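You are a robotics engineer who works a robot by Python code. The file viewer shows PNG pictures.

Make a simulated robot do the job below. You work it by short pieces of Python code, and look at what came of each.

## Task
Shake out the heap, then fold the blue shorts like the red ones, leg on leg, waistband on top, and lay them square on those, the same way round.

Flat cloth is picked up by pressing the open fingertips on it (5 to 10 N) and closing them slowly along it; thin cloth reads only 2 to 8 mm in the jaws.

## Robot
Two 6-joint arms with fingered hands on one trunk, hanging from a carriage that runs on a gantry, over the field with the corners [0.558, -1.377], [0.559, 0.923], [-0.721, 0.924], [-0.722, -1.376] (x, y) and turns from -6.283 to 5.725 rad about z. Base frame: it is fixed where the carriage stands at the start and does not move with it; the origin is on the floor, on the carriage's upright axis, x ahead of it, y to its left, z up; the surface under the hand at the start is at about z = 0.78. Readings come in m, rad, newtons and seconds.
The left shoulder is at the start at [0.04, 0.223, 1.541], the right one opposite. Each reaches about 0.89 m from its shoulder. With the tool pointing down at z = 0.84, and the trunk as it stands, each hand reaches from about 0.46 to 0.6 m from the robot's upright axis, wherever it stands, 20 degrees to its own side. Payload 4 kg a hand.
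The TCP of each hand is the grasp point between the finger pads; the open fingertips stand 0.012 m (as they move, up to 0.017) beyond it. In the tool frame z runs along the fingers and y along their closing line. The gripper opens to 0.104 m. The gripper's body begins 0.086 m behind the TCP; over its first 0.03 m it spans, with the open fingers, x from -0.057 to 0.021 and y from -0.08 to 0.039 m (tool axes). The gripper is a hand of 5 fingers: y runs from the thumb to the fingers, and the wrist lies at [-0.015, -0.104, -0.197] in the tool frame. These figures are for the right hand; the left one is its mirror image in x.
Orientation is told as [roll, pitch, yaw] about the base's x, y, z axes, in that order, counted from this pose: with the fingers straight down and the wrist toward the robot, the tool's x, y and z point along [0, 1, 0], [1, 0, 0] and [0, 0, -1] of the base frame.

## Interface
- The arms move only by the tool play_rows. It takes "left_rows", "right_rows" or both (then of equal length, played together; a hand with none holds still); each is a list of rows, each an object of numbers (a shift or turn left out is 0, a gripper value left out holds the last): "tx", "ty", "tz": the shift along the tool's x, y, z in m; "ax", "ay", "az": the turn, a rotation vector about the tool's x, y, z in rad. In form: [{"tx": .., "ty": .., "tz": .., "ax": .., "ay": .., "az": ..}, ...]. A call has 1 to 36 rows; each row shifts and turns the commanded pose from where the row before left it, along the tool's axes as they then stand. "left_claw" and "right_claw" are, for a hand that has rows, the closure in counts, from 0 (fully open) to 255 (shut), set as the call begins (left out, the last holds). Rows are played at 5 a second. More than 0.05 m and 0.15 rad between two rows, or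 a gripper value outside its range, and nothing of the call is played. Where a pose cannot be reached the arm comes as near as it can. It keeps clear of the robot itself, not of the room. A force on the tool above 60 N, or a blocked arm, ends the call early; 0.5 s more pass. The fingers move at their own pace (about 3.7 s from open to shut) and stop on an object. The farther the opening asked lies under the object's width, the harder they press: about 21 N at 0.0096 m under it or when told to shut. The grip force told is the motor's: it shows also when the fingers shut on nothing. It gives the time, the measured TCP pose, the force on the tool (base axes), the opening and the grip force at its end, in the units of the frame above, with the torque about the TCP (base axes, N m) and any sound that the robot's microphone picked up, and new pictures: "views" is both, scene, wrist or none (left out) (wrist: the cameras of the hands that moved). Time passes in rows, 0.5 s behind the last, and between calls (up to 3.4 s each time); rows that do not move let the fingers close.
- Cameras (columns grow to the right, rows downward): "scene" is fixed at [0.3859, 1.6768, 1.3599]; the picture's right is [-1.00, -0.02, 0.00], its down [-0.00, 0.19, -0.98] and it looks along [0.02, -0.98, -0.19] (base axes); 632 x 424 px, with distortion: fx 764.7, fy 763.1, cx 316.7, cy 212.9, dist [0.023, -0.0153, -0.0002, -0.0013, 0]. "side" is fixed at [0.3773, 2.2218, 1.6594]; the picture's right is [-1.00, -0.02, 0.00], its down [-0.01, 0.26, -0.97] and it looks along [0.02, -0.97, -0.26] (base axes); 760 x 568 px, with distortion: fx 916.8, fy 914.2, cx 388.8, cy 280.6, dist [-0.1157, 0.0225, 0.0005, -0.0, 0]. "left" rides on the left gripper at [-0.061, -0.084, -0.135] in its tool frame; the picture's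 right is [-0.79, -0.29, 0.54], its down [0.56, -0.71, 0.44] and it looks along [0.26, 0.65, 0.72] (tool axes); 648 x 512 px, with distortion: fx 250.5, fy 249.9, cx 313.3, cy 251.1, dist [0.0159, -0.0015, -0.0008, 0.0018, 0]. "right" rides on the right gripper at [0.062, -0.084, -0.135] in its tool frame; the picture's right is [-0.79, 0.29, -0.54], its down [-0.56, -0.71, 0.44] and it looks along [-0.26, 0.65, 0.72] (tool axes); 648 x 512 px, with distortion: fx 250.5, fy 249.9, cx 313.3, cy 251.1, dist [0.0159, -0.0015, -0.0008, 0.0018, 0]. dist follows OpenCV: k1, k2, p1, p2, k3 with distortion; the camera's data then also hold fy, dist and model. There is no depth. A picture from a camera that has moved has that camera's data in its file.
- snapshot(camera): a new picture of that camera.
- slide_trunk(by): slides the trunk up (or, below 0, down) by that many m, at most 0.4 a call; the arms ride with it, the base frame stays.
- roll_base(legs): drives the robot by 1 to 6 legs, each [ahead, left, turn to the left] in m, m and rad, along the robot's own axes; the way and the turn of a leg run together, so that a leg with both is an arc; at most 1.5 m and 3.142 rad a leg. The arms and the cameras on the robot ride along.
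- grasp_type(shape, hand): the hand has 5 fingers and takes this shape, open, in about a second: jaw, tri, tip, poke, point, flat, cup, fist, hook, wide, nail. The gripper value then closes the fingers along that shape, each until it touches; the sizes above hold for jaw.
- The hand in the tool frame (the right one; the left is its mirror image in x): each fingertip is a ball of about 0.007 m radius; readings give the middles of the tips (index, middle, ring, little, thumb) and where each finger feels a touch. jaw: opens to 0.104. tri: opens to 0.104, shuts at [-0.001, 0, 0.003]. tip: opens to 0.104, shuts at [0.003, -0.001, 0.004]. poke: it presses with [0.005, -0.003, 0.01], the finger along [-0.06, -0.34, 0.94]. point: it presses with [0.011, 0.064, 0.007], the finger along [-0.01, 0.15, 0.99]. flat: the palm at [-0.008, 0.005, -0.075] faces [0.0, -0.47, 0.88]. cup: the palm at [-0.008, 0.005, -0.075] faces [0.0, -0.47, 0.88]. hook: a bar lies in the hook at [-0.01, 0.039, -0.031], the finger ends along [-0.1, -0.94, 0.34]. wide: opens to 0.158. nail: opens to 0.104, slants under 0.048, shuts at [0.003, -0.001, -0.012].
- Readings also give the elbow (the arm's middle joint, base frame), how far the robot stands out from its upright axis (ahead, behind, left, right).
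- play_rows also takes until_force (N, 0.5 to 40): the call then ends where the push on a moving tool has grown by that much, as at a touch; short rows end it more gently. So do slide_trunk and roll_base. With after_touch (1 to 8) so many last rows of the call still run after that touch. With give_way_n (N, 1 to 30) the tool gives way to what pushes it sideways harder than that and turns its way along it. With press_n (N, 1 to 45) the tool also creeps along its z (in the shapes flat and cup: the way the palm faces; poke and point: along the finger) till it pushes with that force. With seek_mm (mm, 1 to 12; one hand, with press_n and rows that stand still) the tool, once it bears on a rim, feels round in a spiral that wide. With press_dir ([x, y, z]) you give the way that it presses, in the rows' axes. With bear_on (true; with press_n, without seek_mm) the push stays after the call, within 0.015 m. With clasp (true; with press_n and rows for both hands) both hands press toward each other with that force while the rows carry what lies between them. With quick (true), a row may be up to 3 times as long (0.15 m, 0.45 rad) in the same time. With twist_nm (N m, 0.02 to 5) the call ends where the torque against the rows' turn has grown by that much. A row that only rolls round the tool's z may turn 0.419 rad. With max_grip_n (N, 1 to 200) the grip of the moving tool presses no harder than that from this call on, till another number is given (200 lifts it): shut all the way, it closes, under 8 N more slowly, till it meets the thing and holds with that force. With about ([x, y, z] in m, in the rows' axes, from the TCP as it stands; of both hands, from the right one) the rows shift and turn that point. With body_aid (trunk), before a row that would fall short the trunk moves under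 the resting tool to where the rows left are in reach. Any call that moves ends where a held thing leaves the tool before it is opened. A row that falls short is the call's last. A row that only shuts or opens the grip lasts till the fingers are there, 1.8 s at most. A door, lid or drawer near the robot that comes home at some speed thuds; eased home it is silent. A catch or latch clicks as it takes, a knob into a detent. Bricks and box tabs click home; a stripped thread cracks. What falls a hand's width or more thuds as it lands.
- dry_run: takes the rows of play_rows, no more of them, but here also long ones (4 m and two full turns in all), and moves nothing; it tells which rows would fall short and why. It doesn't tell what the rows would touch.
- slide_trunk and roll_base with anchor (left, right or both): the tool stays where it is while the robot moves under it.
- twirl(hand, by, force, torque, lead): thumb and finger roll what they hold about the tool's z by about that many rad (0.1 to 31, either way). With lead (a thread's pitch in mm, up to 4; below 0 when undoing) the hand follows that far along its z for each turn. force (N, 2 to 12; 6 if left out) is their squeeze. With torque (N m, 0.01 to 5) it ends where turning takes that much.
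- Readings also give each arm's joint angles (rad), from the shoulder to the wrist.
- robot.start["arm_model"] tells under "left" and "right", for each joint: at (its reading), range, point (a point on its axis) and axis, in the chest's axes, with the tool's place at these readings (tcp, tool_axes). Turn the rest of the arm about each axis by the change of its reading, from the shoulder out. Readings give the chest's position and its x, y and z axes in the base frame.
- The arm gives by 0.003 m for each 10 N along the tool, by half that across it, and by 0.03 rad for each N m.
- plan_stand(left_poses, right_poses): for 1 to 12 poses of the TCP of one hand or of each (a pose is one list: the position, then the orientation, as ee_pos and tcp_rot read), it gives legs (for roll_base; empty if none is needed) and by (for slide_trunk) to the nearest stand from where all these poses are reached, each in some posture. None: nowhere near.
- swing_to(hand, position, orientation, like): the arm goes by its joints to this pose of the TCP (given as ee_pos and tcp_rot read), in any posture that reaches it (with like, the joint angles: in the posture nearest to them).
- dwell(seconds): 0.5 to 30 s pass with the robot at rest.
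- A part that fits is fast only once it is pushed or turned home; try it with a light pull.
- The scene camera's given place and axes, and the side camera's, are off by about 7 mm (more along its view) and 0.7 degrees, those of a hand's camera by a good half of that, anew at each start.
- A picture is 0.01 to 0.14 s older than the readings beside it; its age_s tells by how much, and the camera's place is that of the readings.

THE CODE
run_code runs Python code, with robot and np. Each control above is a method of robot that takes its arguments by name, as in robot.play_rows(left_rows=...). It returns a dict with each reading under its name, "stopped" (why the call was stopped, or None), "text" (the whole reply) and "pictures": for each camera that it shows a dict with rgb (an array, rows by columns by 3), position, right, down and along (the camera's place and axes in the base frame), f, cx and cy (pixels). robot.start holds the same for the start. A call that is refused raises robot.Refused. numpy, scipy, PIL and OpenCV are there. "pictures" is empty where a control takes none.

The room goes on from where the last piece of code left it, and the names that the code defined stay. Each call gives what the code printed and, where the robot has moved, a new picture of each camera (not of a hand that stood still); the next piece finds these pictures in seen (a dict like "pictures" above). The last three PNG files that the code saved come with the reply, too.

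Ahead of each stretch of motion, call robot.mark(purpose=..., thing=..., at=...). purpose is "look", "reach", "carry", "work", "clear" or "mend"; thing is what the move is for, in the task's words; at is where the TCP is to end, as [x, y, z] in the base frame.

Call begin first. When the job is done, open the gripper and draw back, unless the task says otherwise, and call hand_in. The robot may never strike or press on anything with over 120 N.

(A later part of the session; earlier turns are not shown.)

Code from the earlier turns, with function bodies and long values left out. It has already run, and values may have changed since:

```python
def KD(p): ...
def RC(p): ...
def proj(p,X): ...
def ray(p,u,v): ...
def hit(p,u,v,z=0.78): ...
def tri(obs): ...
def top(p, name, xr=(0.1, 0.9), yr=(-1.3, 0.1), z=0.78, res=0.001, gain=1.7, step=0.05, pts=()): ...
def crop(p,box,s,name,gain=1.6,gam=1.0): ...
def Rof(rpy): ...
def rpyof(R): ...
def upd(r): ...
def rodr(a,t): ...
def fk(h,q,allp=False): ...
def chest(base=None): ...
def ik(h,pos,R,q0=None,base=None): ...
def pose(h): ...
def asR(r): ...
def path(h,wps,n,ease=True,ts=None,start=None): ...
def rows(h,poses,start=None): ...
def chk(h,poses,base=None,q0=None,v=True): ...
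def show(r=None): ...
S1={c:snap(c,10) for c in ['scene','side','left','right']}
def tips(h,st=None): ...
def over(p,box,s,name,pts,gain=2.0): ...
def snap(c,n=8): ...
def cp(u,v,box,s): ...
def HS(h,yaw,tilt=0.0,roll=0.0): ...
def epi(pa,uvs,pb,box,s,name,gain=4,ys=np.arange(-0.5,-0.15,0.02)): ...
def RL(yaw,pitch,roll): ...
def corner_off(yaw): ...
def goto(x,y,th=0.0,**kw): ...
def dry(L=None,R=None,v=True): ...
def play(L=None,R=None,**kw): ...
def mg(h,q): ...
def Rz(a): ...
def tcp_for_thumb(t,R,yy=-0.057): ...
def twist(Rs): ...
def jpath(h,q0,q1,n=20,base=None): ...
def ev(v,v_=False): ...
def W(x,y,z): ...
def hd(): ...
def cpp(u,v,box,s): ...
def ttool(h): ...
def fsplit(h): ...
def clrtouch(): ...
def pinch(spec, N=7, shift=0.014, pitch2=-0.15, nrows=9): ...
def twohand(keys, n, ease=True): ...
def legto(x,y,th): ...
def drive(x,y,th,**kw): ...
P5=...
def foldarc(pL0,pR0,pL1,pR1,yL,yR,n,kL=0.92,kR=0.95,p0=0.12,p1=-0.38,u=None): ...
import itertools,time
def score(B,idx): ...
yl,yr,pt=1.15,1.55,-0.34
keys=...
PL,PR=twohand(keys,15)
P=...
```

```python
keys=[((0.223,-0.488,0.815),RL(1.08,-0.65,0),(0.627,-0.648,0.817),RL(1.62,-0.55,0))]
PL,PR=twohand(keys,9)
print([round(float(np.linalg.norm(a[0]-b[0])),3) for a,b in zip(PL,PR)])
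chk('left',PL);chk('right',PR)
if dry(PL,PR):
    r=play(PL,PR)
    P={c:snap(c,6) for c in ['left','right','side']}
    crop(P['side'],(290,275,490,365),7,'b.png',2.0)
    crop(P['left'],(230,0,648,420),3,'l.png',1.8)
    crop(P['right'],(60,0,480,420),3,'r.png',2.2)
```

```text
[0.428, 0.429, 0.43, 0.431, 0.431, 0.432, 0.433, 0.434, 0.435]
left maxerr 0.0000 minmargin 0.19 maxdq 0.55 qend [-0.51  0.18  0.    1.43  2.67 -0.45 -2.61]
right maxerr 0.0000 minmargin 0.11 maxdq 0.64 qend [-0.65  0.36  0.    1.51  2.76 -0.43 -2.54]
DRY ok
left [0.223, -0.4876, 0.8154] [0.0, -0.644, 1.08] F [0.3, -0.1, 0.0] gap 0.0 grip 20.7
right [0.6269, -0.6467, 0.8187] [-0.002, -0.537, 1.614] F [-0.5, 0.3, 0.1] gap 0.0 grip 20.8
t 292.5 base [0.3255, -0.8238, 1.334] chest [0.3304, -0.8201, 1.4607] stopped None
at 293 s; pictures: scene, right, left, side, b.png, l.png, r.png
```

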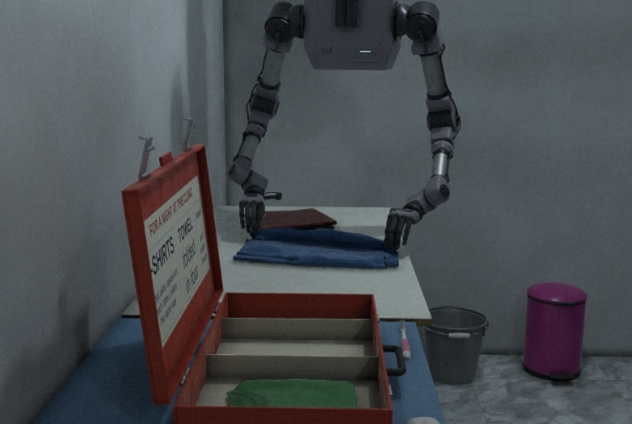

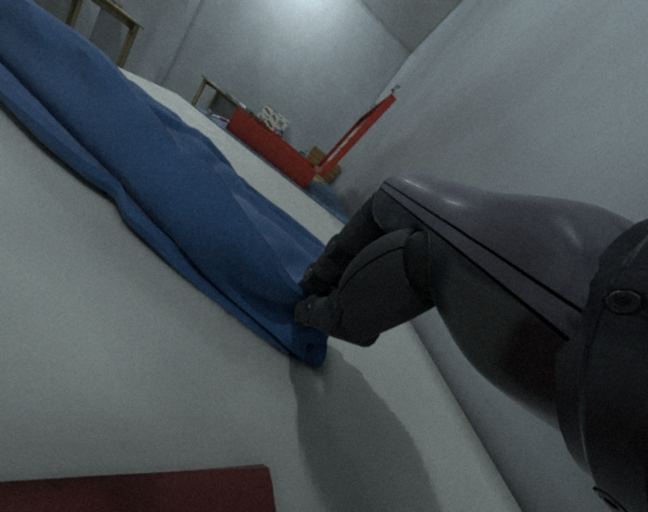

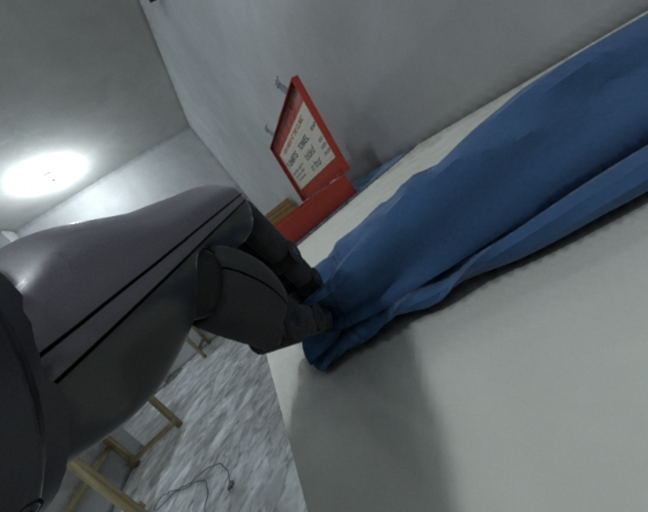

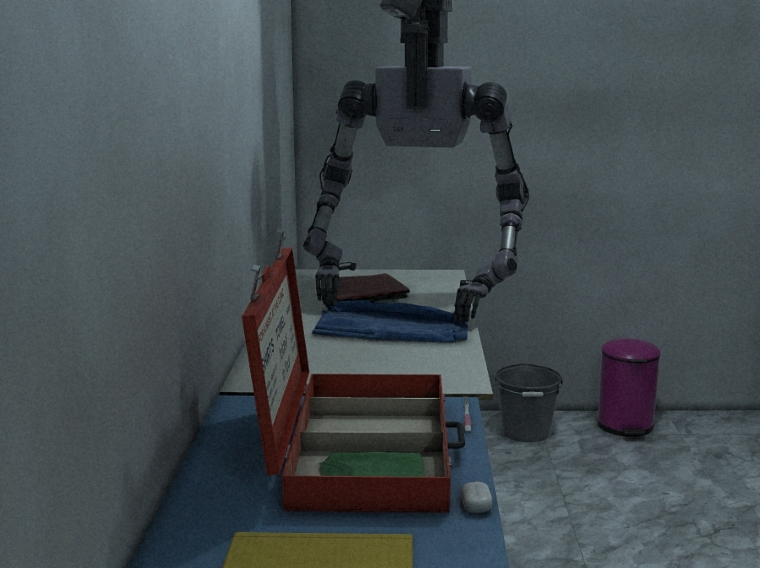

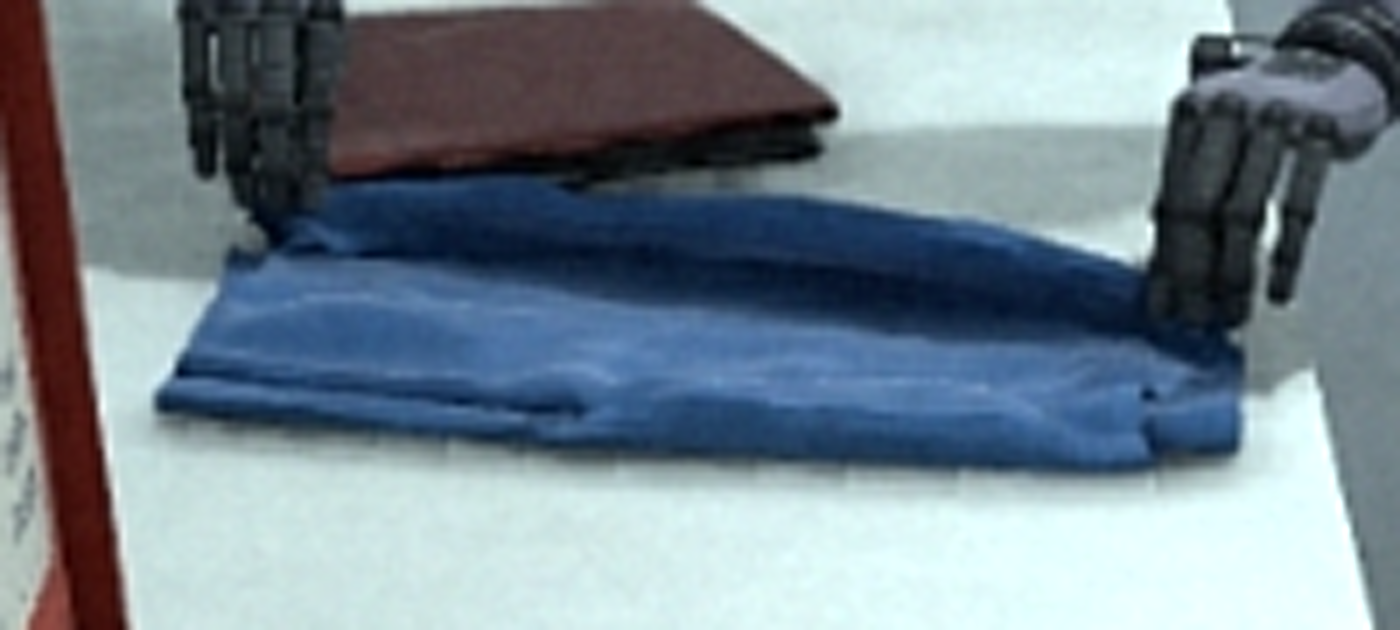

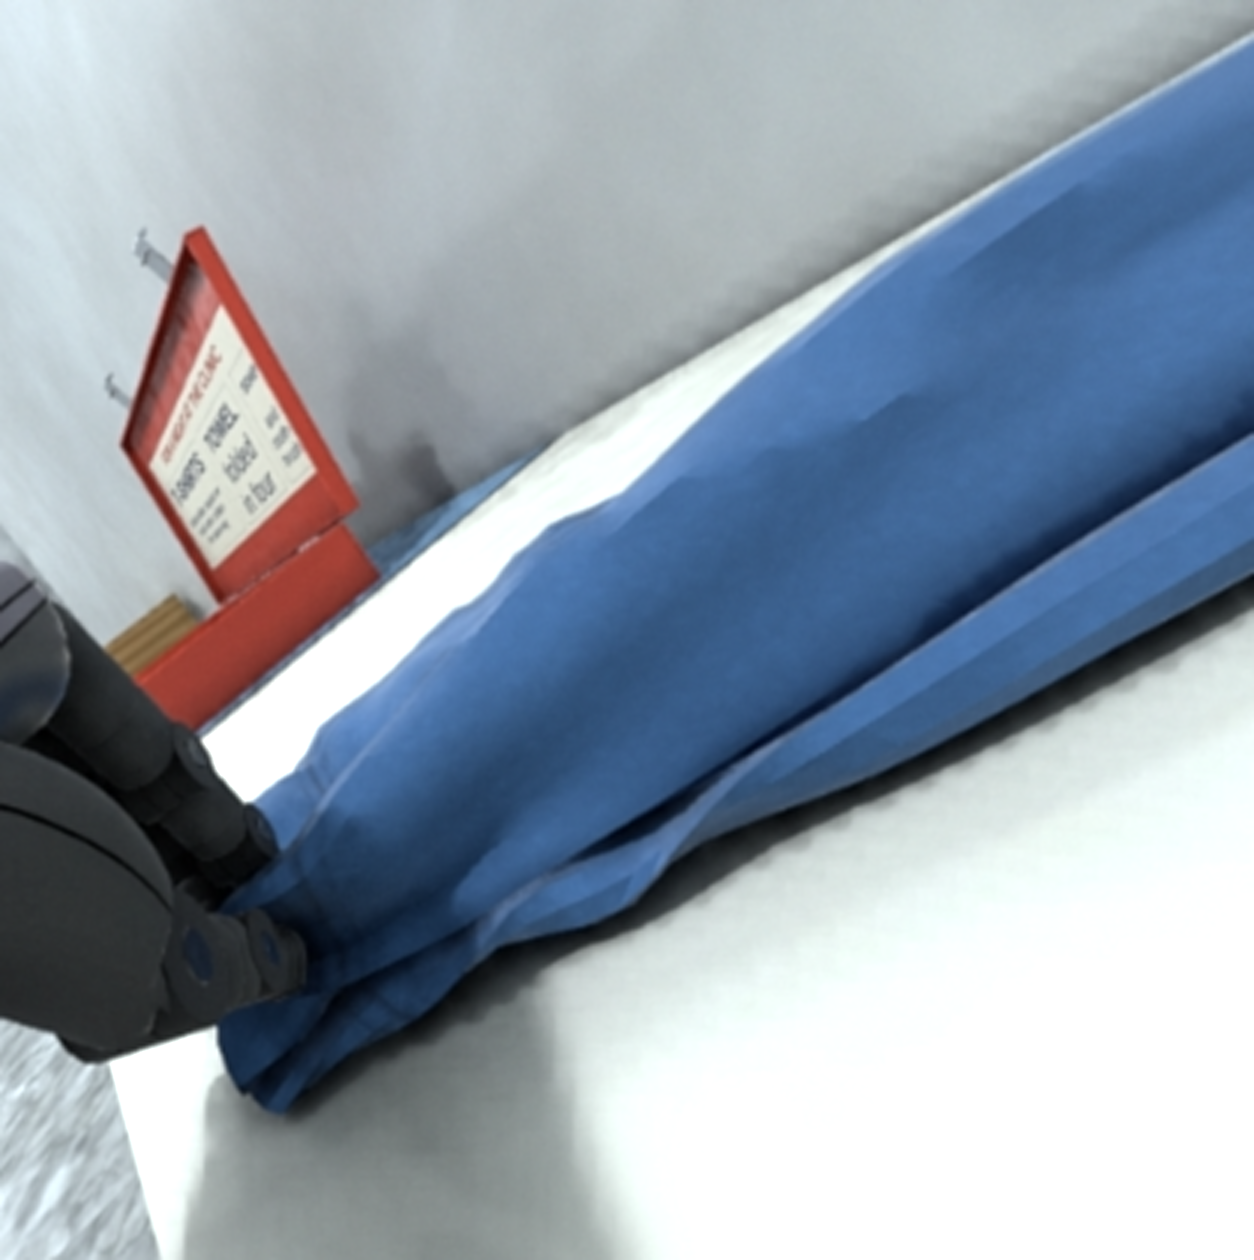

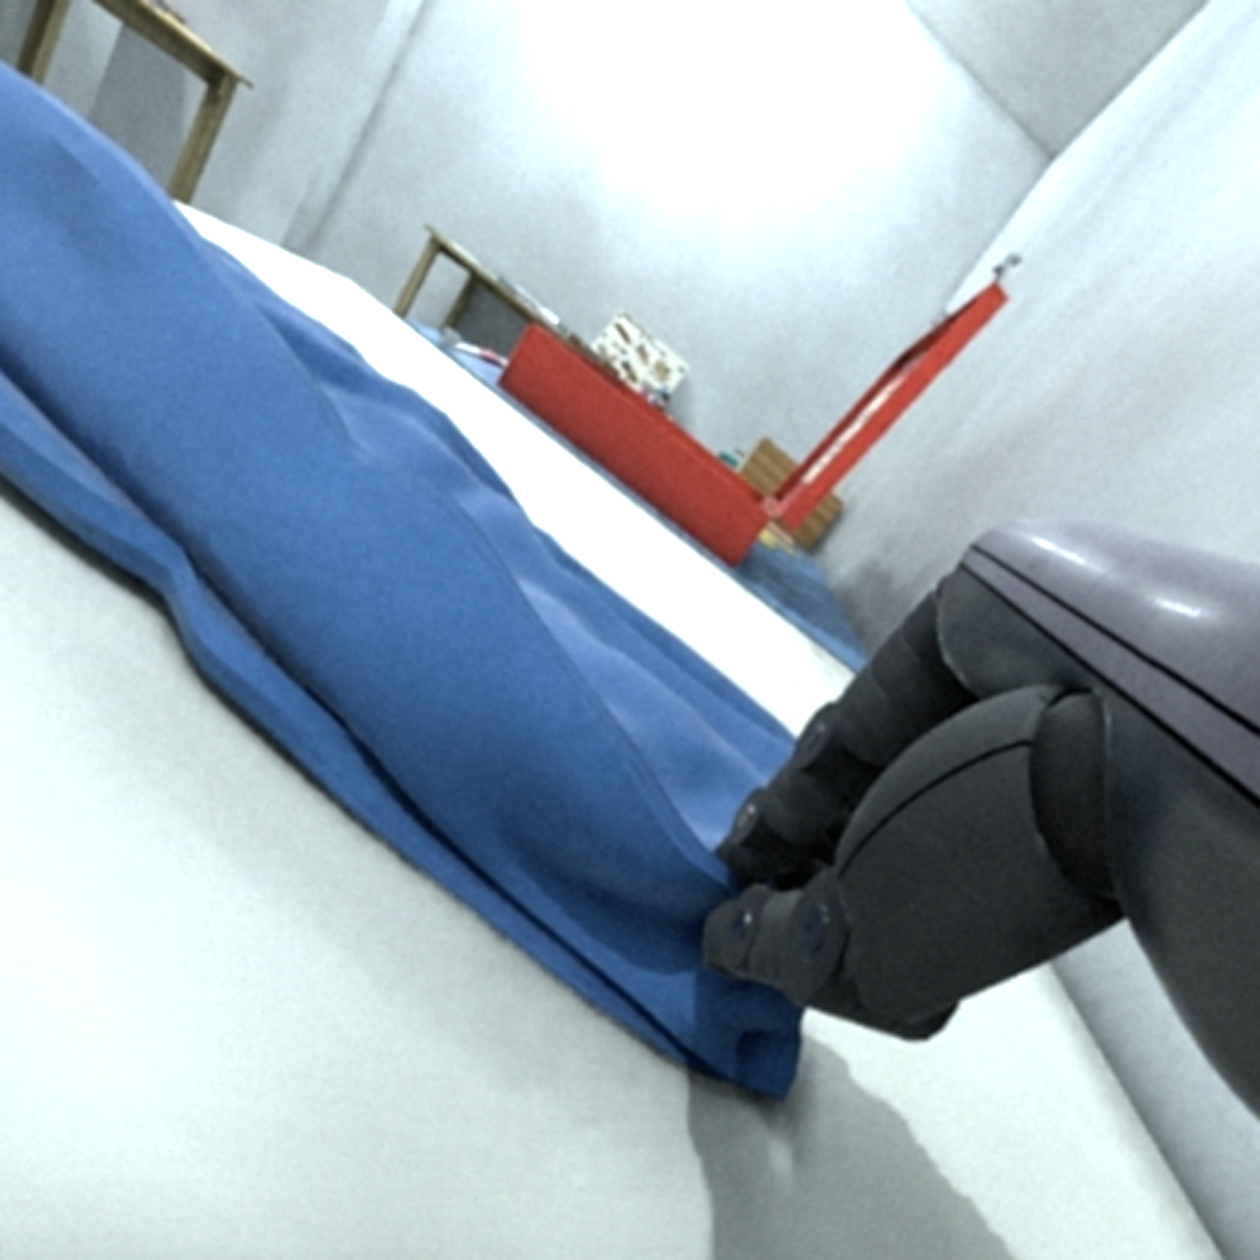

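```python
wl=[((0.221,-0.495,0.822),RL(1.05,-0.64,0)),((0.216,-0.512,0.834),RL(0.98,-0.6,0)),((0.213,-0.52,0.885),RL(0.8,-0.42,0)),((0.215,-0.50,0.99),RL(0.75,-0.05,0))]
wr=[((0.627,-0.654,0.825),RL(1.65,-0.54,0)),((0.628,-0.670,0.838),RL(1.72,-0.52,0)),((0.632,-0.675,0.89),RL(1.9,-0.38,0)),((0.65,-0.62,0.99),RL(1.95,-0.03,0))]
ts=[0,0.25,0.42,0.66,1.0]
PL=path('left',wl,23,ease=False,ts=ts);PR=path('right',wr,23,ease=False,ts=ts)
chk('left',PL);chk('right',PR)
if dry(PL,PR):
    robot.mark(purpose='clear',thing='blue shorts',at=[0.65,-0.62,0.99])
    r=play(PL,PR,left_claw=140,right_claw=140)
    P={c:snap(c,8) for c in ['scene','side','left','right']};P7=P
    crop(P['side'],(290,275,490,365),7,'b.png',2.0)
    top(P['left'],'tl.png',(0.1,0.8),(-0.8,-0.2),0.80,0.0008,1.7,0.05)
    top(P['right'],'tr.png',(0.1,0.8),(-0.8,-0.2),0.80,0.0008,2.0,0.05)
```

```text
left maxerr 0.0000 minmargin 0.12 maxdq 0.30 qend [-0.54 -0.13  0.    2.39  0.32 -1.3  -0.68]
right maxerr 0.0000 minmargin 0.13 maxdq 0.28 qend [-0.67  0.44  0.    2.39  0.56 -1.02 -0.35]
DRY ok
left [0.2149, -0.5009, 0.9898] [-0.002, -0.054, 0.754] F [0.0, -0.4, -0.3] gap 0.047 grip 0.1
right [0.6506, -0.62, 0.9901] [0.0, -0.031, 1.951] F [0.3, -0.3, -0.3] gap 0.0465 grip 0.0
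t 298.2 base [0.3255, -0.8238, 1.334] chest [0.3306, -0.8201, 1.4607] stopped None
at 298 s; pictures: scene, right, left, side, b.png, tl.png, tr.png
```

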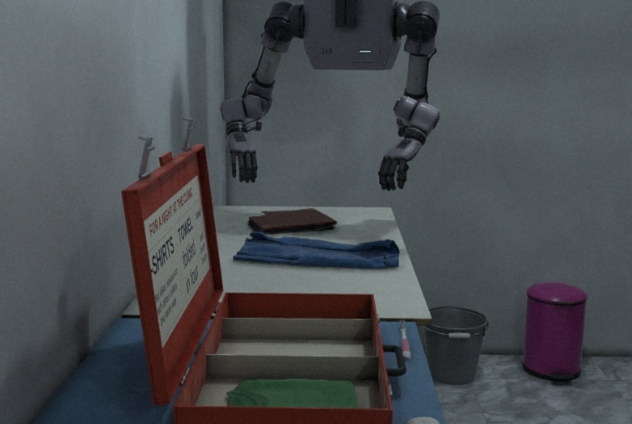

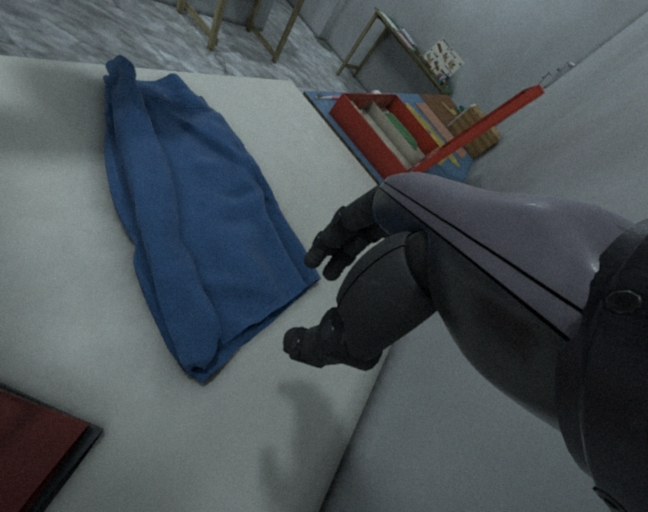

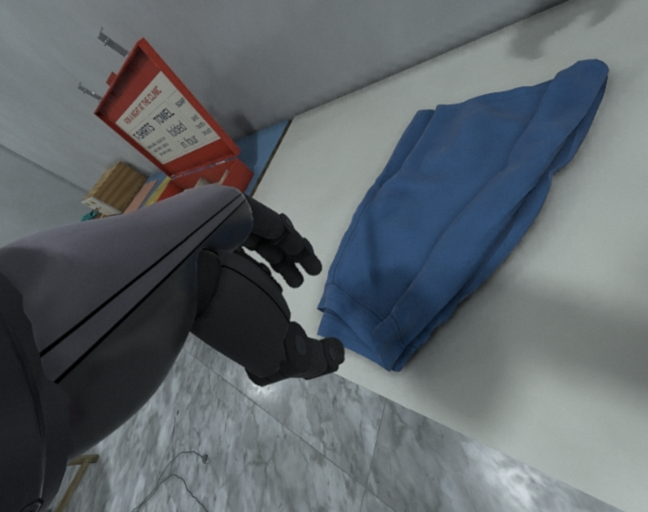

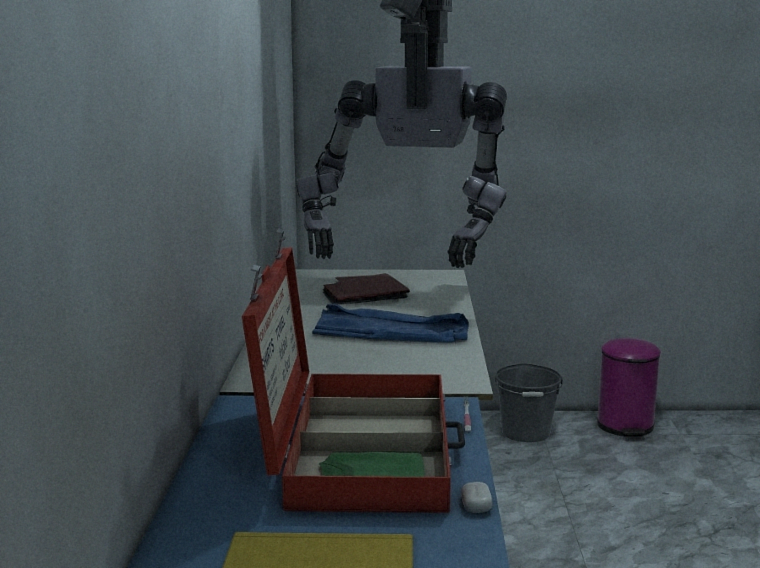

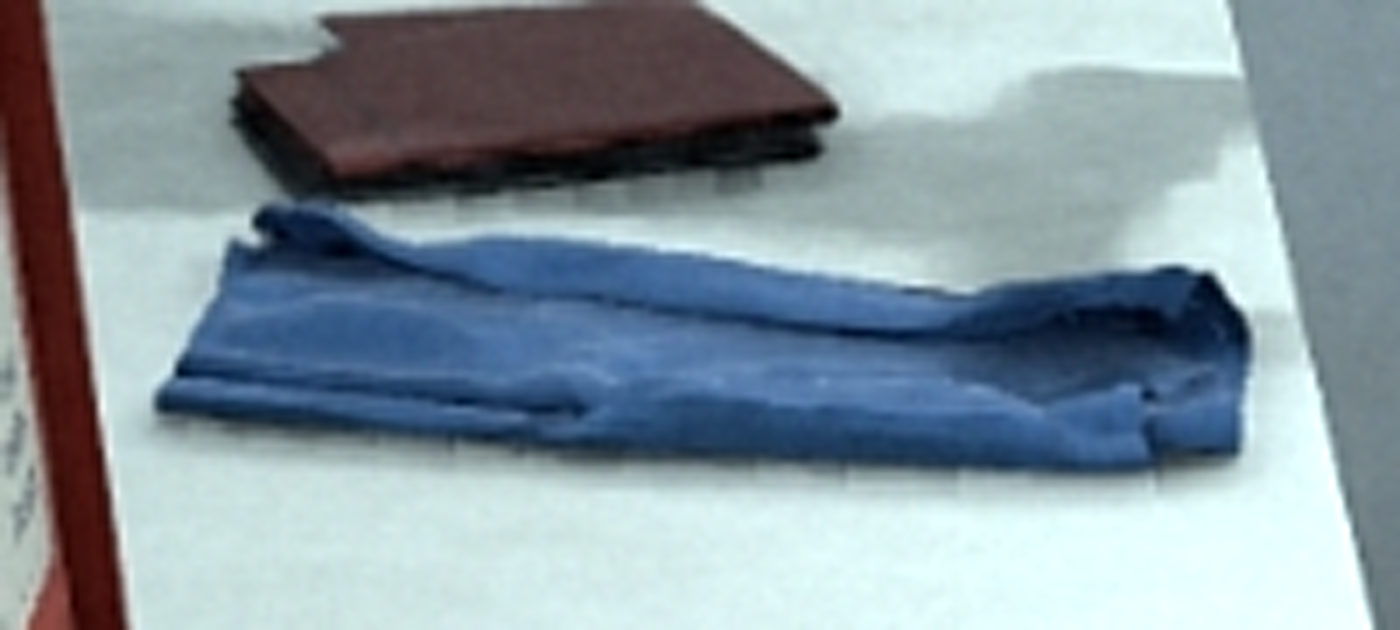

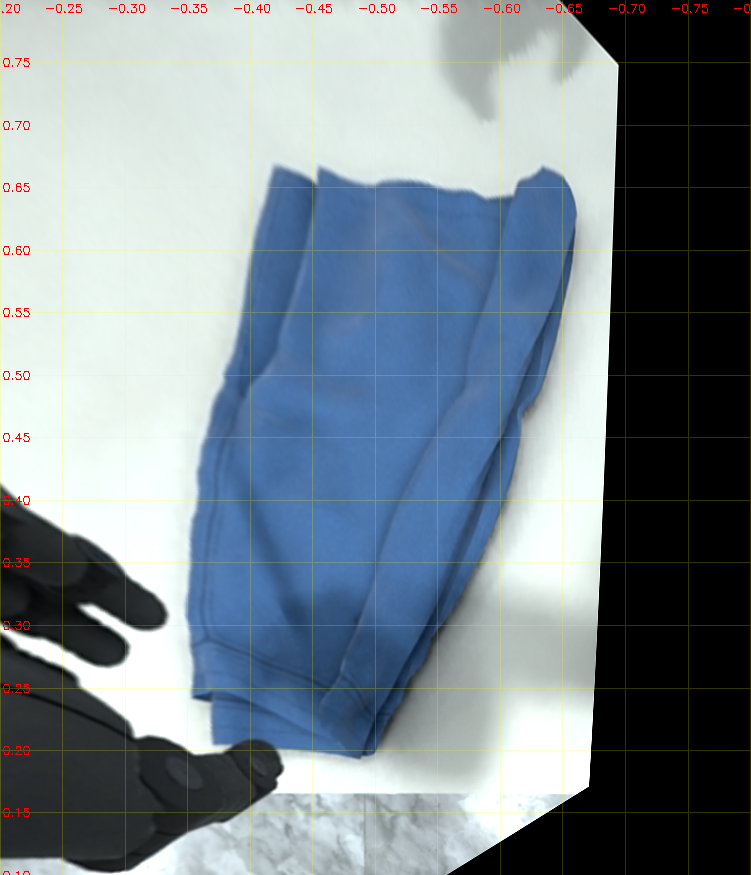

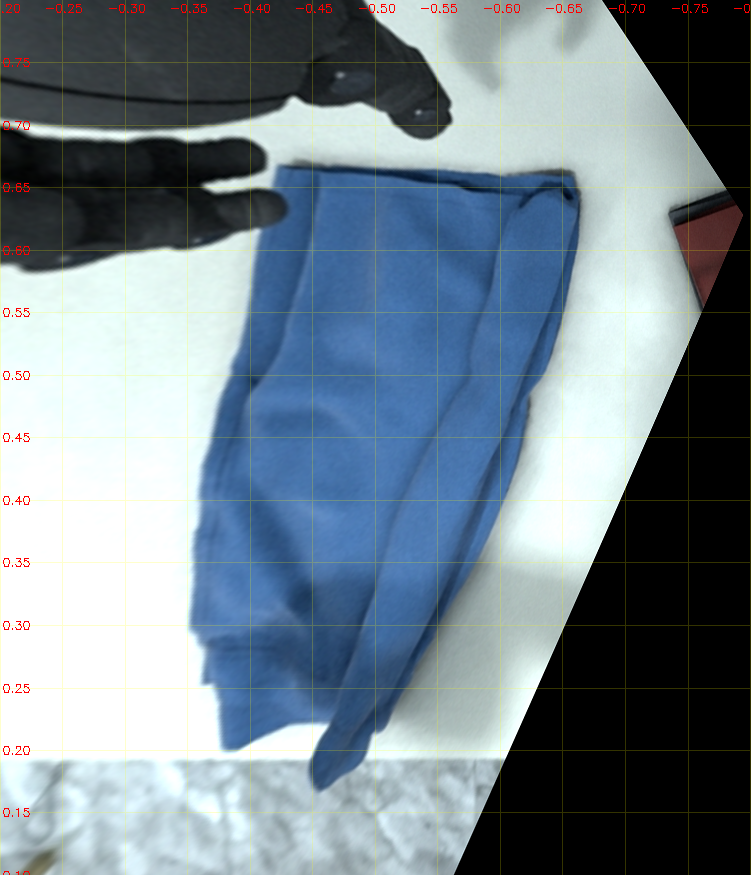

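```python
crop(P['left'],(300,260,460,390),8,'l.png',2.0)
crop(P['right'],(140,280,280,400),8,'r.png',2.6)
S=snap('scene',30)
crop(S,(225,222,415,277),7,'a.png',2.4)
```

```text
at 298 s; pictures: l.png, r.png, a.png
```

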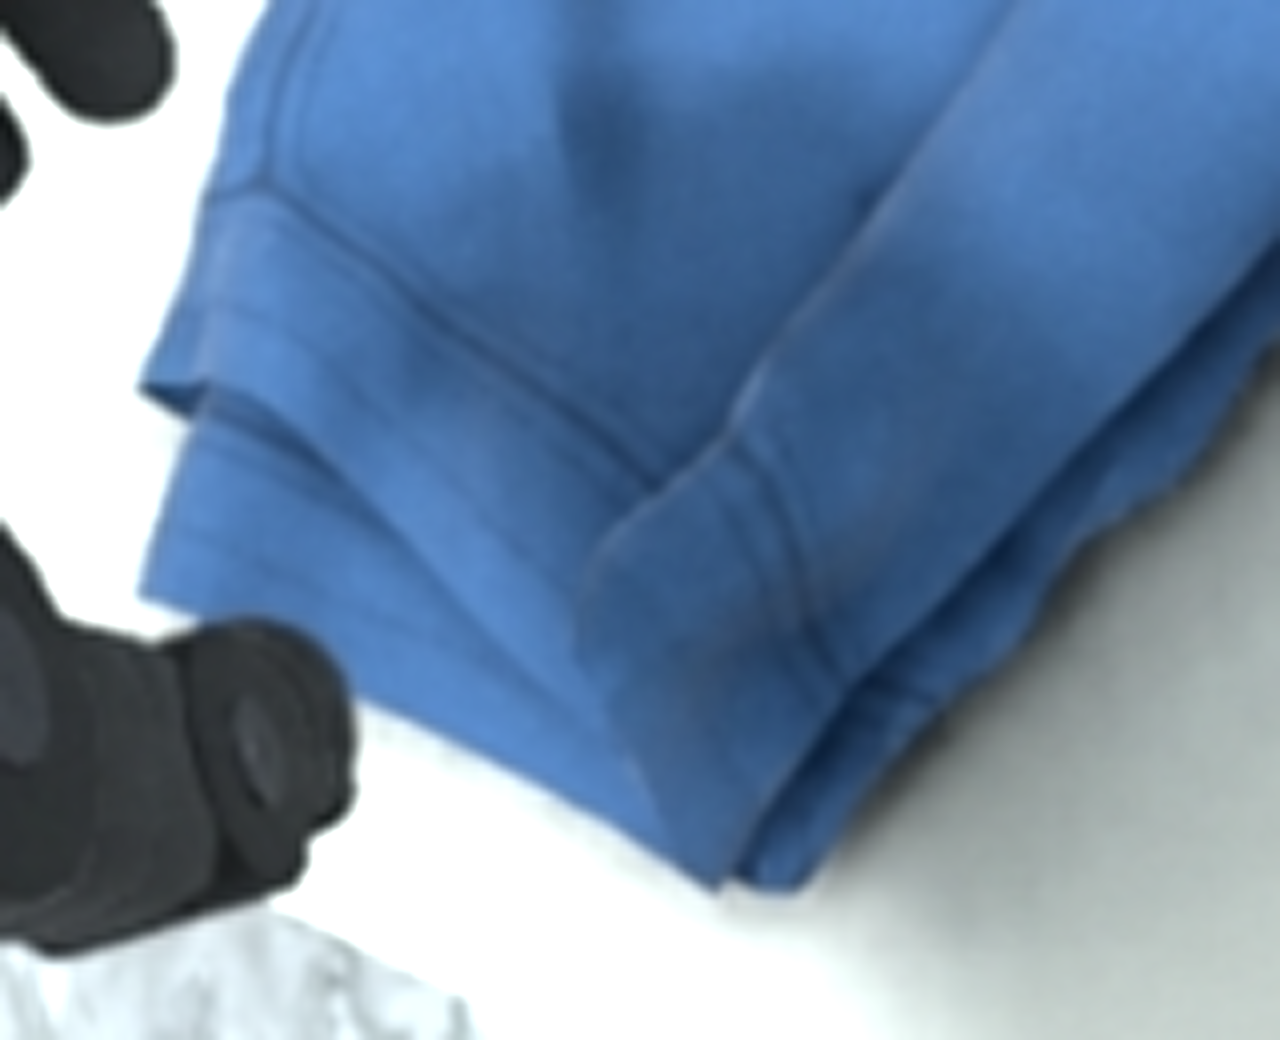

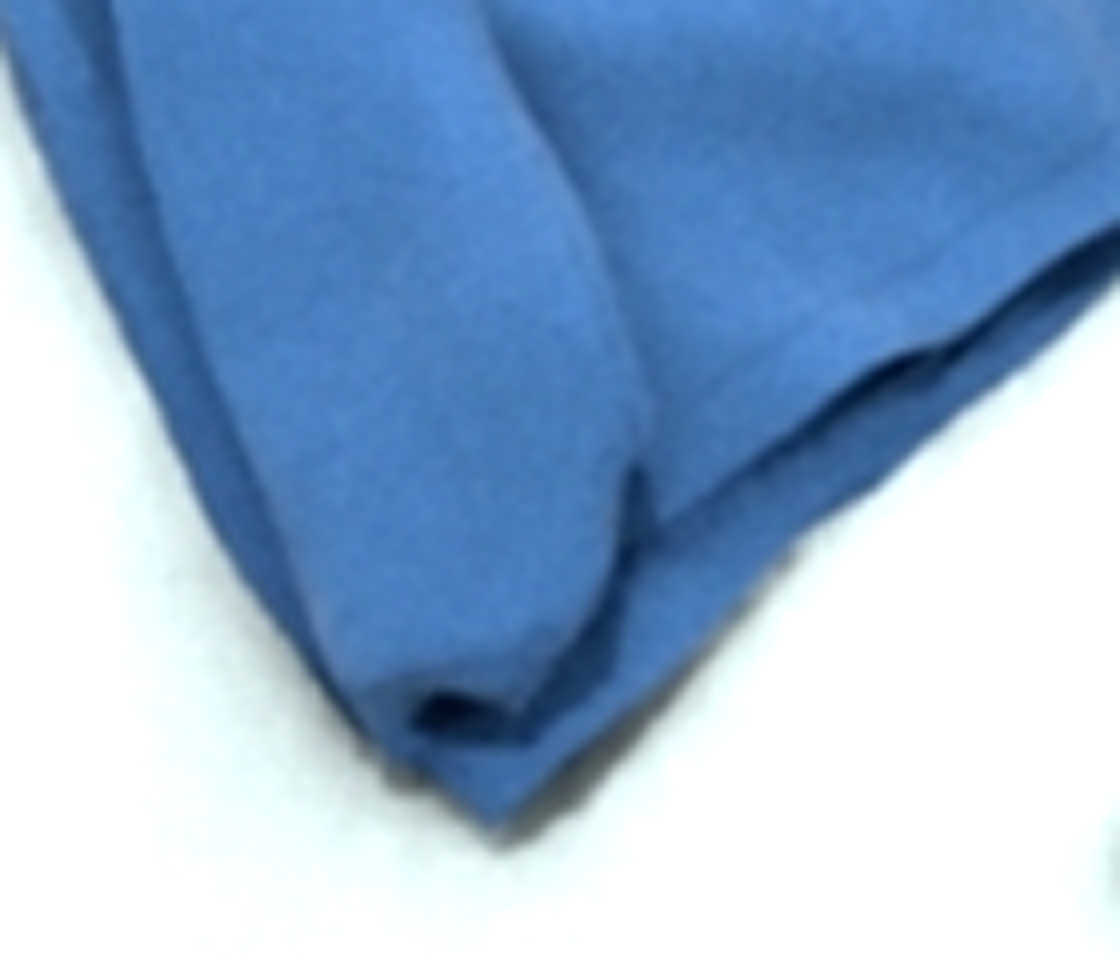

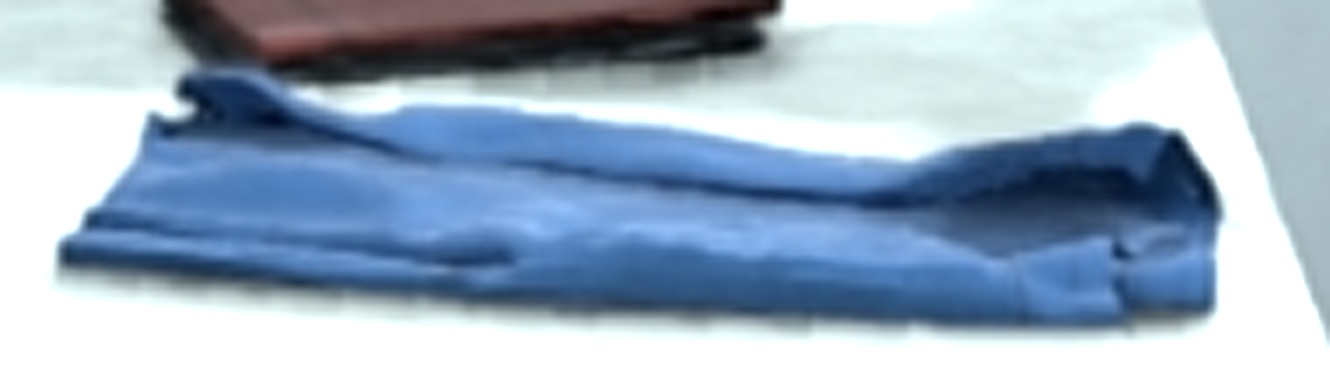

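```python
top(S1['right'],'red.png',(0.33,0.75),(-1.15,-0.68),0.80,0.0004,2.6,0.05)
from PIL import Image
Image.fromarray(np.clip(S1['right']['rgb']*1.8,0,255).astype(np.uint8)).resize((1296,1024),Image.BICUBIC).save('red_raw.png')
bl=(300,260);bsn=(225,222)
print('flap corner',tri([(P['left'],*cpp(585,575,bl,8)),(S,*cpp(1150,128,bsn,7))]))
print('flap band',tri([(P['left'],*cpp(728,432,bl,8)),(S,*cpp(1075,150,bsn,7))]))
print('base',tri([(P['left'],*cpp(720,890,bl,8)),(S,*cpp(1220,210,bsn,7))]))
br=(140,280)
print('hem flap',tri([(P['right'],*cpp(635,465,br,8)),(S,*cpp(235,80,bsn,7))]))
print('hem flap2',tri([(P['right'],*cpp(520,710,br,8)),(S,*cpp(185,80,bsn,7))]))
```

```text
flap corner (array([ 0.227, -0.471,  0.831]), [array([-0.2,  0.6]), array([-0.3, -0.1])])
flap band (array([ 0.256, -0.481,  0.819]), [array([-0., -0.]), array([-0., -0.])])
base (array([ 0.194, -0.486,  0.792]), [array([ 0.2, -0.6]), array([ 0.3, -0. ])])
hem flap (array([ 0.627, -0.621,  0.814]), [array([-4.9, -4.8]), array([-2.6, -0.1])])
hem flap2 (array([ 0.647, -0.649,  0.807]), [array([-2.1, -2. ]), array([-1. , -0.1])])
at 298 s; pictures: red.png, red_raw.png
```

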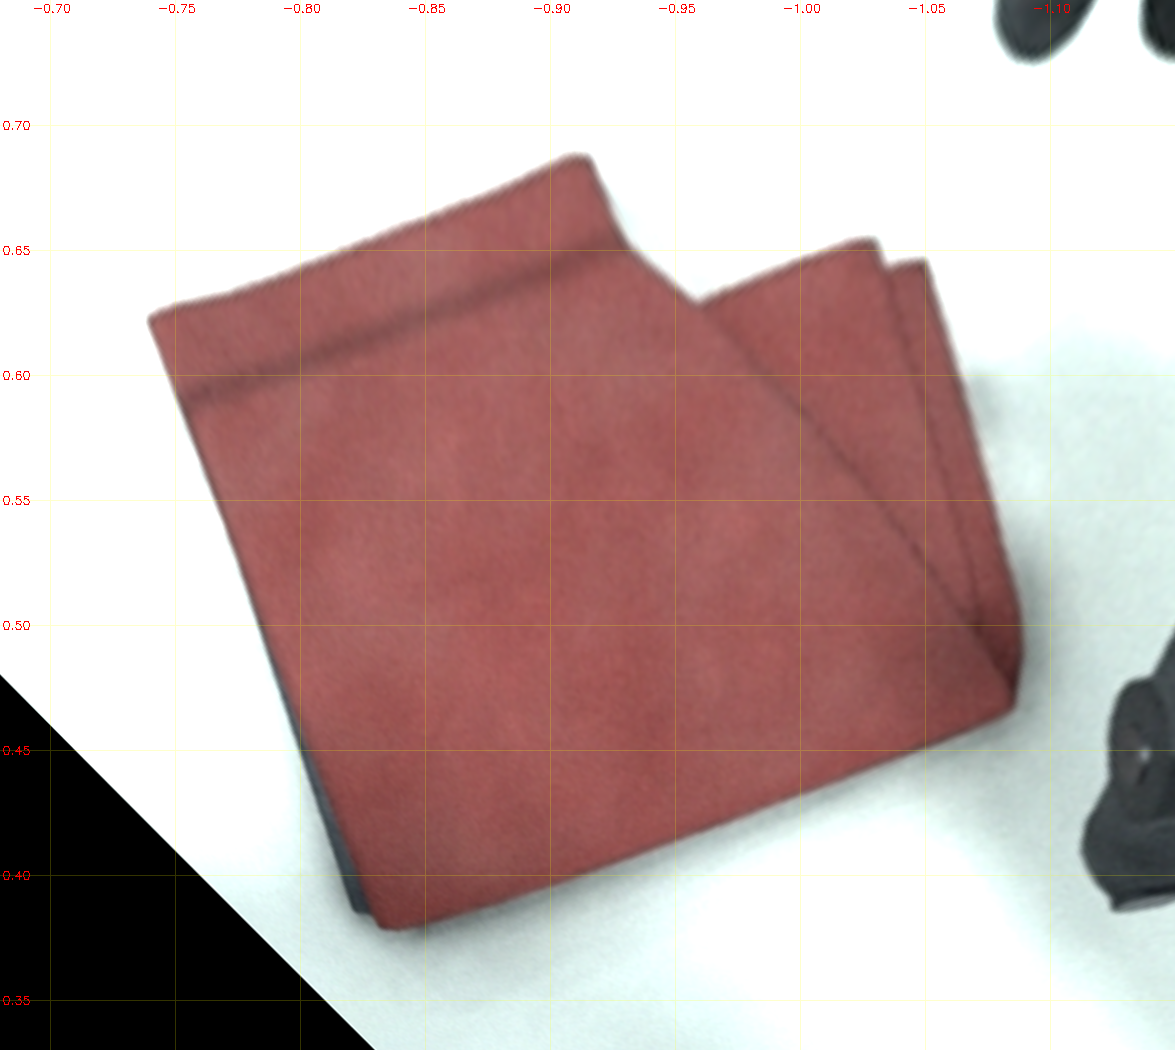

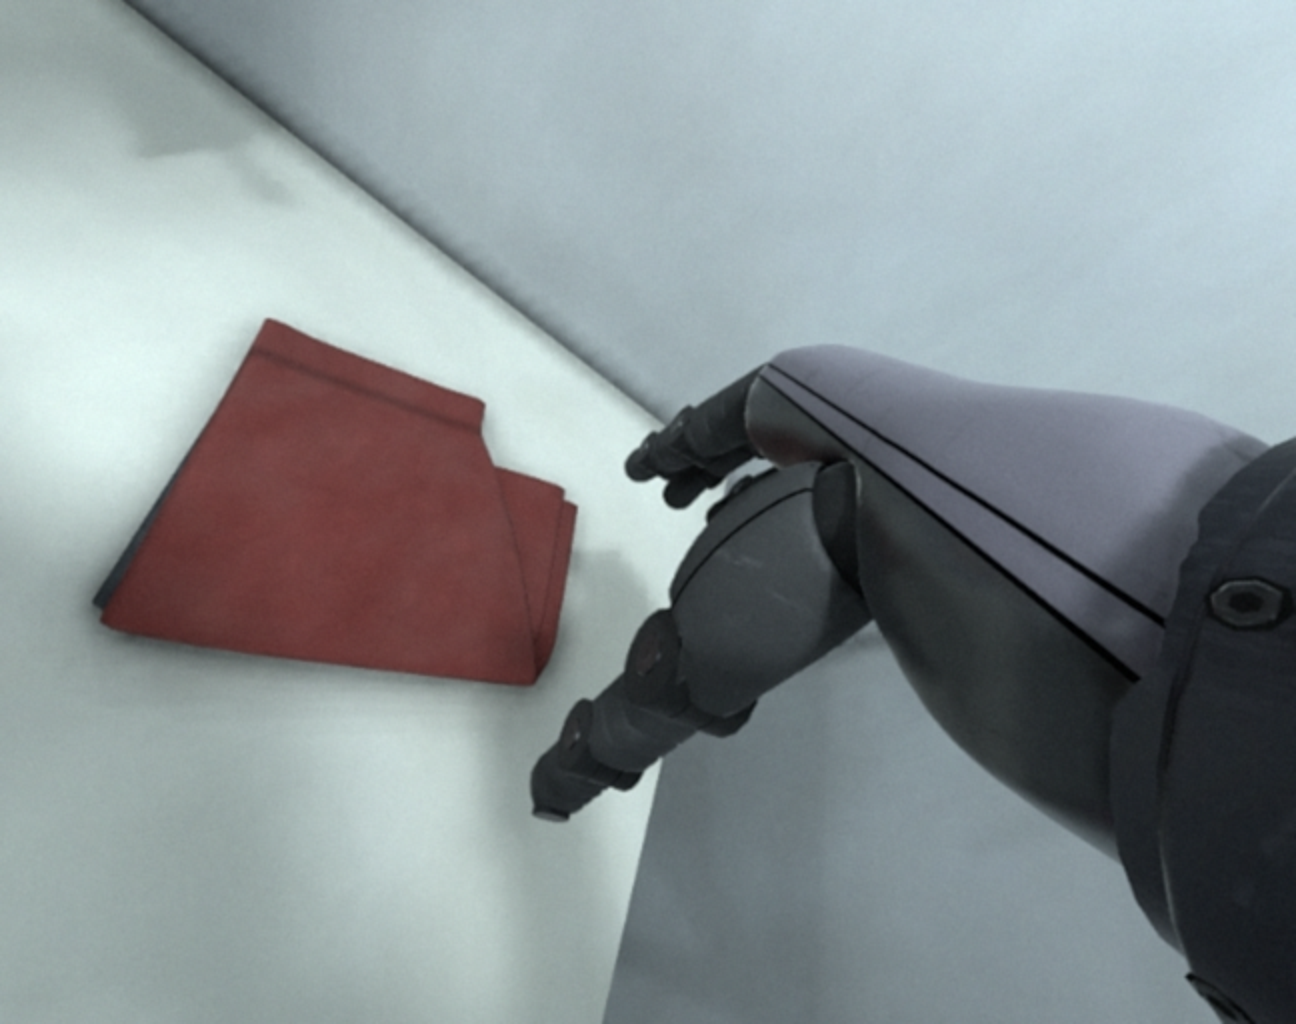

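```python
wl=[((0.228,-0.485,0.89),RL(1.0,-0.05,0)),((0.232,-0.480,0.845),RL(1.05,-0.05,0))]
wr=[((0.628,-0.624,0.89),RL(1.7,-0.03,0)),((0.620,-0.624,0.838),RL(1.6,-0.03,0))]
PL=path('left',wl,10);PR=path('right',wr,10)
chk('left',PL);chk('right',PR)
if dry(PL,PR):
    robot.mark(purpose='mend',thing='blue shorts, curled outer edge',at=[0.62,-0.624,0.81])
    r=play(PL,PR,left_claw=130,right_claw=105)
    print(tips('left'));print(tips('right'))
    P={c:snap(c,8) for c in ['left','right','side']};P8=P
    crop(P['right'],(150,170,400,420),5,'r.png',2.4)
    crop(P['left'],(240,190,490,440),5,'l.png',1.9)
    crop(P['side'],(290,275,490,365),7,'b.png',2.0)
```

```text
left maxerr 0.0000 minmargin 0.15 maxdq 0.07 qend [-0.47 -0.21  0.    1.85  0.14 -0.73 -0.52]
right maxerr 0.0000 minmargin 0.15 maxdq 0.07 qend [-0.6  -0.02  0.    1.9   0.26 -0.66 -0.43]
DRY ["left hand would fall short: row 5, 6, 7, 8, 9, 10 (row 5: the arm would meet the robot's body; short by 0.018 m and 0.052 rad; another posture of the arm reaches the last pose; with body_aid the robot looks for a place from which the rows are in reach)"]
at 298 s; pictures: scene, side
```

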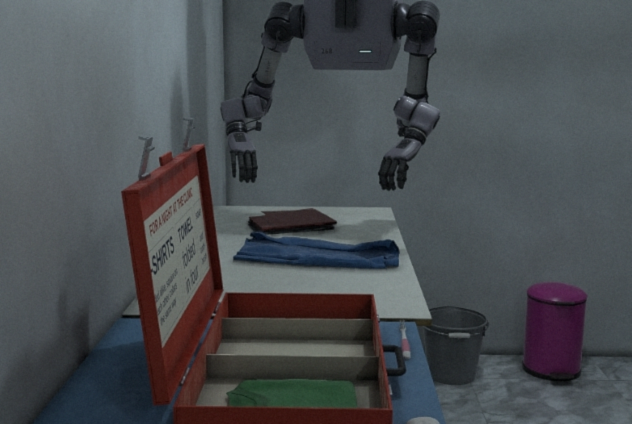

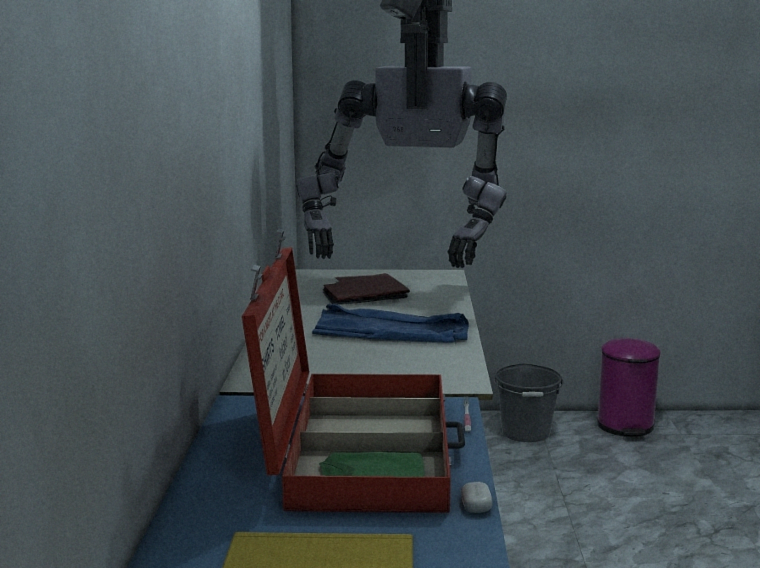

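```python
def posesets(yl,yr):
    L=[((0.232,-0.483,0.815),RL(yl,-0.05,0)),((0.225,-0.53,0.83),RL(yl-0.1,-0.35,0)),((0.23,-0.335,0.925),RL(yl,-0.2,0)),((0.23,-0.33,0.88),RL(yl,-0.2,0)),((0.227,-0.478,0.815),RL(yl-0.1,-0.4,0))]
    R=[((0.62,-0.63,0.81),RL(yr,-0.03,0)),((0.615,-0.69,0.835),RL(yr+0.1,-0.35,0)),((0.63,-0.385,1.03),RL(yr+0.05,-0.2,0)),((0.63,-0.40,0.94),RL(yr+0.05,-0.2,0)),((0.626,-0.635,0.817),RL(yr+0.1,-0.4,0))]
    return L,R
def score2(B,L,R,q0=(-0.3,0,0,1.6,0.5,-0.7,-0.6)):
    worst=9;we=0;qs=[]
    for h,A in (('left',L),('right',R)):
        q=np.array(q0)
        for p,Rm in A:
            q,e,m=ik(h,np.array(p),Rm,q0=q,base=B);worst=min(worst,mg(h,q));we=max(we,e);qs.append(np.round(q[[1,4,5]],2).tolist())
    return (worst if we<1e-3 else -we-1),qs
L,R=posesets(0.98,1.64);res=[]
for bx,by,th in itertools.product((0.30,0.32,0.34,0.36),(-0.87,-0.92,-0.96),(1.27,1.334,1.4)):
    B=[bx,by,th,1.46];res.append((score2(B,L,R),B))
res.sort(key=lambda x:-x[0][0])
for x in res[:6]: print(round(x[0][0],3),x[1],x[0][1])
```

```text
0.117 [0.3, -0.96, 1.27, 1.46] [[-0.07, 0.2, -0.71], [0.02, 0.77, -0.49], [0.06, 0.36, -0.83], [0.06, 0.42, -0.69], [0.08, 0.98, -0.44], [-0.05, 0.28, -0.75], [0.14, 0.95, -0.52], [-0.16, 0.19, -1.07], [-0.13, 0.26, -0.83], [0.13, 1.1, -0.5]]
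0.115 [0.32, -0.96, 1.334, 1.46] [[-0.08, 0.25, -0.74], [0.04, 0.83, -0.54], [0.04, 0.4, -0.85], [0.04, 0.46, -0.71], [0.08, 1.03, -0.5], [-0.06, 0.23, -0.72], [0.11, 0.91, -0.45], [-0.13, 0.16, -1.08], [-0.11, 0.23, -0.84], [0.12, 1.06, -0.43]]
0.111 [0.34, -0.96, 1.4, 1.46] [[-0.08, 0.29, -0.77], [0.05, 0.88, -0.6], [0.01, 0.43, -0.87], [0.02, 0.5, -0.73], [0.08, 1.07, -0.56], [-0.06, 0.18, -0.69], [0.09, 0.85, -0.39], [-0.11, 0.13, -1.09], [-0.09, 0.19, -0.84], [0.1, 1.02, -0.37]]
0.087 [0.34, -0.92, 1.4, 1.46] [[-0.1, 0.28, -0.77], [0.03, 0.89, -0.58], [-0.0, 0.4, -0.9], [0.0, 0.46, -0.77], [0.07, 1.07, -0.54], [-0.05, 0.2, -0.66], [0.13, 0.96, -0.34], [-0.11, 0.14, -1.14], [-0.08, 0.2, -0.88], [0.14, 1.12, -0.33]]
0.084 [0.32, -0.92, 1.334, 1.46] [[-0.11, 0.23, -0.73], [0.01, 0.84, -0.52], [0.02, 0.36, -0.88], [0.02, 0.42, -0.74], [0.06, 1.03, -0.48], [-0.03, 0.27, -0.7], [0.16, 1.01, -0.4], [-0.13, 0.17, -1.14], [-0.1, 0.24, -0.89], [0.16, 1.16, -0.4]]
0.083 [0.32, -0.96, 1.27, 1.46] [[-0.03, 0.25, -0.72], [0.08, 0.83, -0.48], [0.11, 0.41, -0.83], [0.1, 0.47, -0.7], [0.13, 1.05, -0.44], [-0.1, 0.23, -0.75], [0.08, 0.9, -0.52], [-0.2, 0.14, -1.07], [-0.17, 0.21, -0.83], [0.08, 1.04, -0.5]]
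at 298 s; pictures: none, as the robot has not moved
```

```python
robot.mark(purpose='mend',thing='blue shorts, curled outer edge',at=[0.62,-0.624,0.81])
drive(0.316,-0.95,1.334)
wl=[((0.226,-0.50,0.885),RL(0.98,-0.05,0)),((0.232,-0.480,0.845),RL(1.0,-0.05,0))]
wr=[((0.624,-0.645,0.885),RL(1.7,-0.03,0)),((0.620,-0.624,0.838),RL(1.62,-0.03,0))]
PL=path('left',wl,11);PR=path('right',wr,11)
chk('left',PL);chk('right',PR)
if dry(PL,PR):
    r=play(PL,PR,left_claw=130,right_claw=105)
    print(tips('left'));print(tips('right'))
    P={c:snap(c,8) for c in ['left','right','side']};P8=P
    crop(P['right'],(150,170,400,420),5,'r.png',2.4)
    crop(P['left'],(240,190,490,440),5,'l.png',1.9)
    crop(P['side'],(290,275,490,365),7,'b.png',2.0)
```

```text
left [0.2057, -0.6247, 0.9897] [-0.002, -0.056, 0.752] F [-0.3, -0.1, -0.2] gap 0.047 grip 0.1
right [0.6411, -0.744, 0.9897] [0.0, -0.033, 1.951] F [0.4, -0.3, -0.3] gap 0.0465 grip 0.0
t 299.7 base [0.3213, -0.9405, 1.332] chest [0.3213, -0.9439, 1.4606] stopped None
left maxerr 0.0000 minmargin 0.16 maxdq 0.09 qend [-0.13 -0.1   0.    1.6   0.2  -0.82 -0.47]
right maxerr 0.0000 minmargin 0.16 maxdq 0.08 qend [-0.26 -0.07  0.    1.69  0.19 -0.79 -0.42]
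DRY ok
left [0.2311, -0.4805, 0.8449] [0.0, -0.054, 1.002] F [-0.1, 0.2, -0.1] gap 0.0503 grip 0.0
right [0.6198, -0.6241, 0.8375] [-0.003, -0.028, 1.621] F [0.2, -0.1, -0.3] gap 0.0602 grip 0.0
t 302.4 base [0.3202, -0.9433, 1.333] chest [0.3213, -0.9443, 1.4607] stopped None
[[ 0.255 -0.458  0.842]
 [ 0.241 -0.447  0.843]
 [ 0.225 -0.437  0.846]
 [ 0.206 -0.427  0.858]
 [ 0.214 -0.508  0.84 ]]
[[ 0.609 -0.588  0.834]
 [ 0.628 -0.586  0.835]
 [ 0.647 -0.587  0.839]
 [ 0.669 -0.584  0.85 ]
 [ 0.622 -0.663  0.834]]
at 302 s; pictures: scene, right, left, side, r.png, l.png, b.png
```

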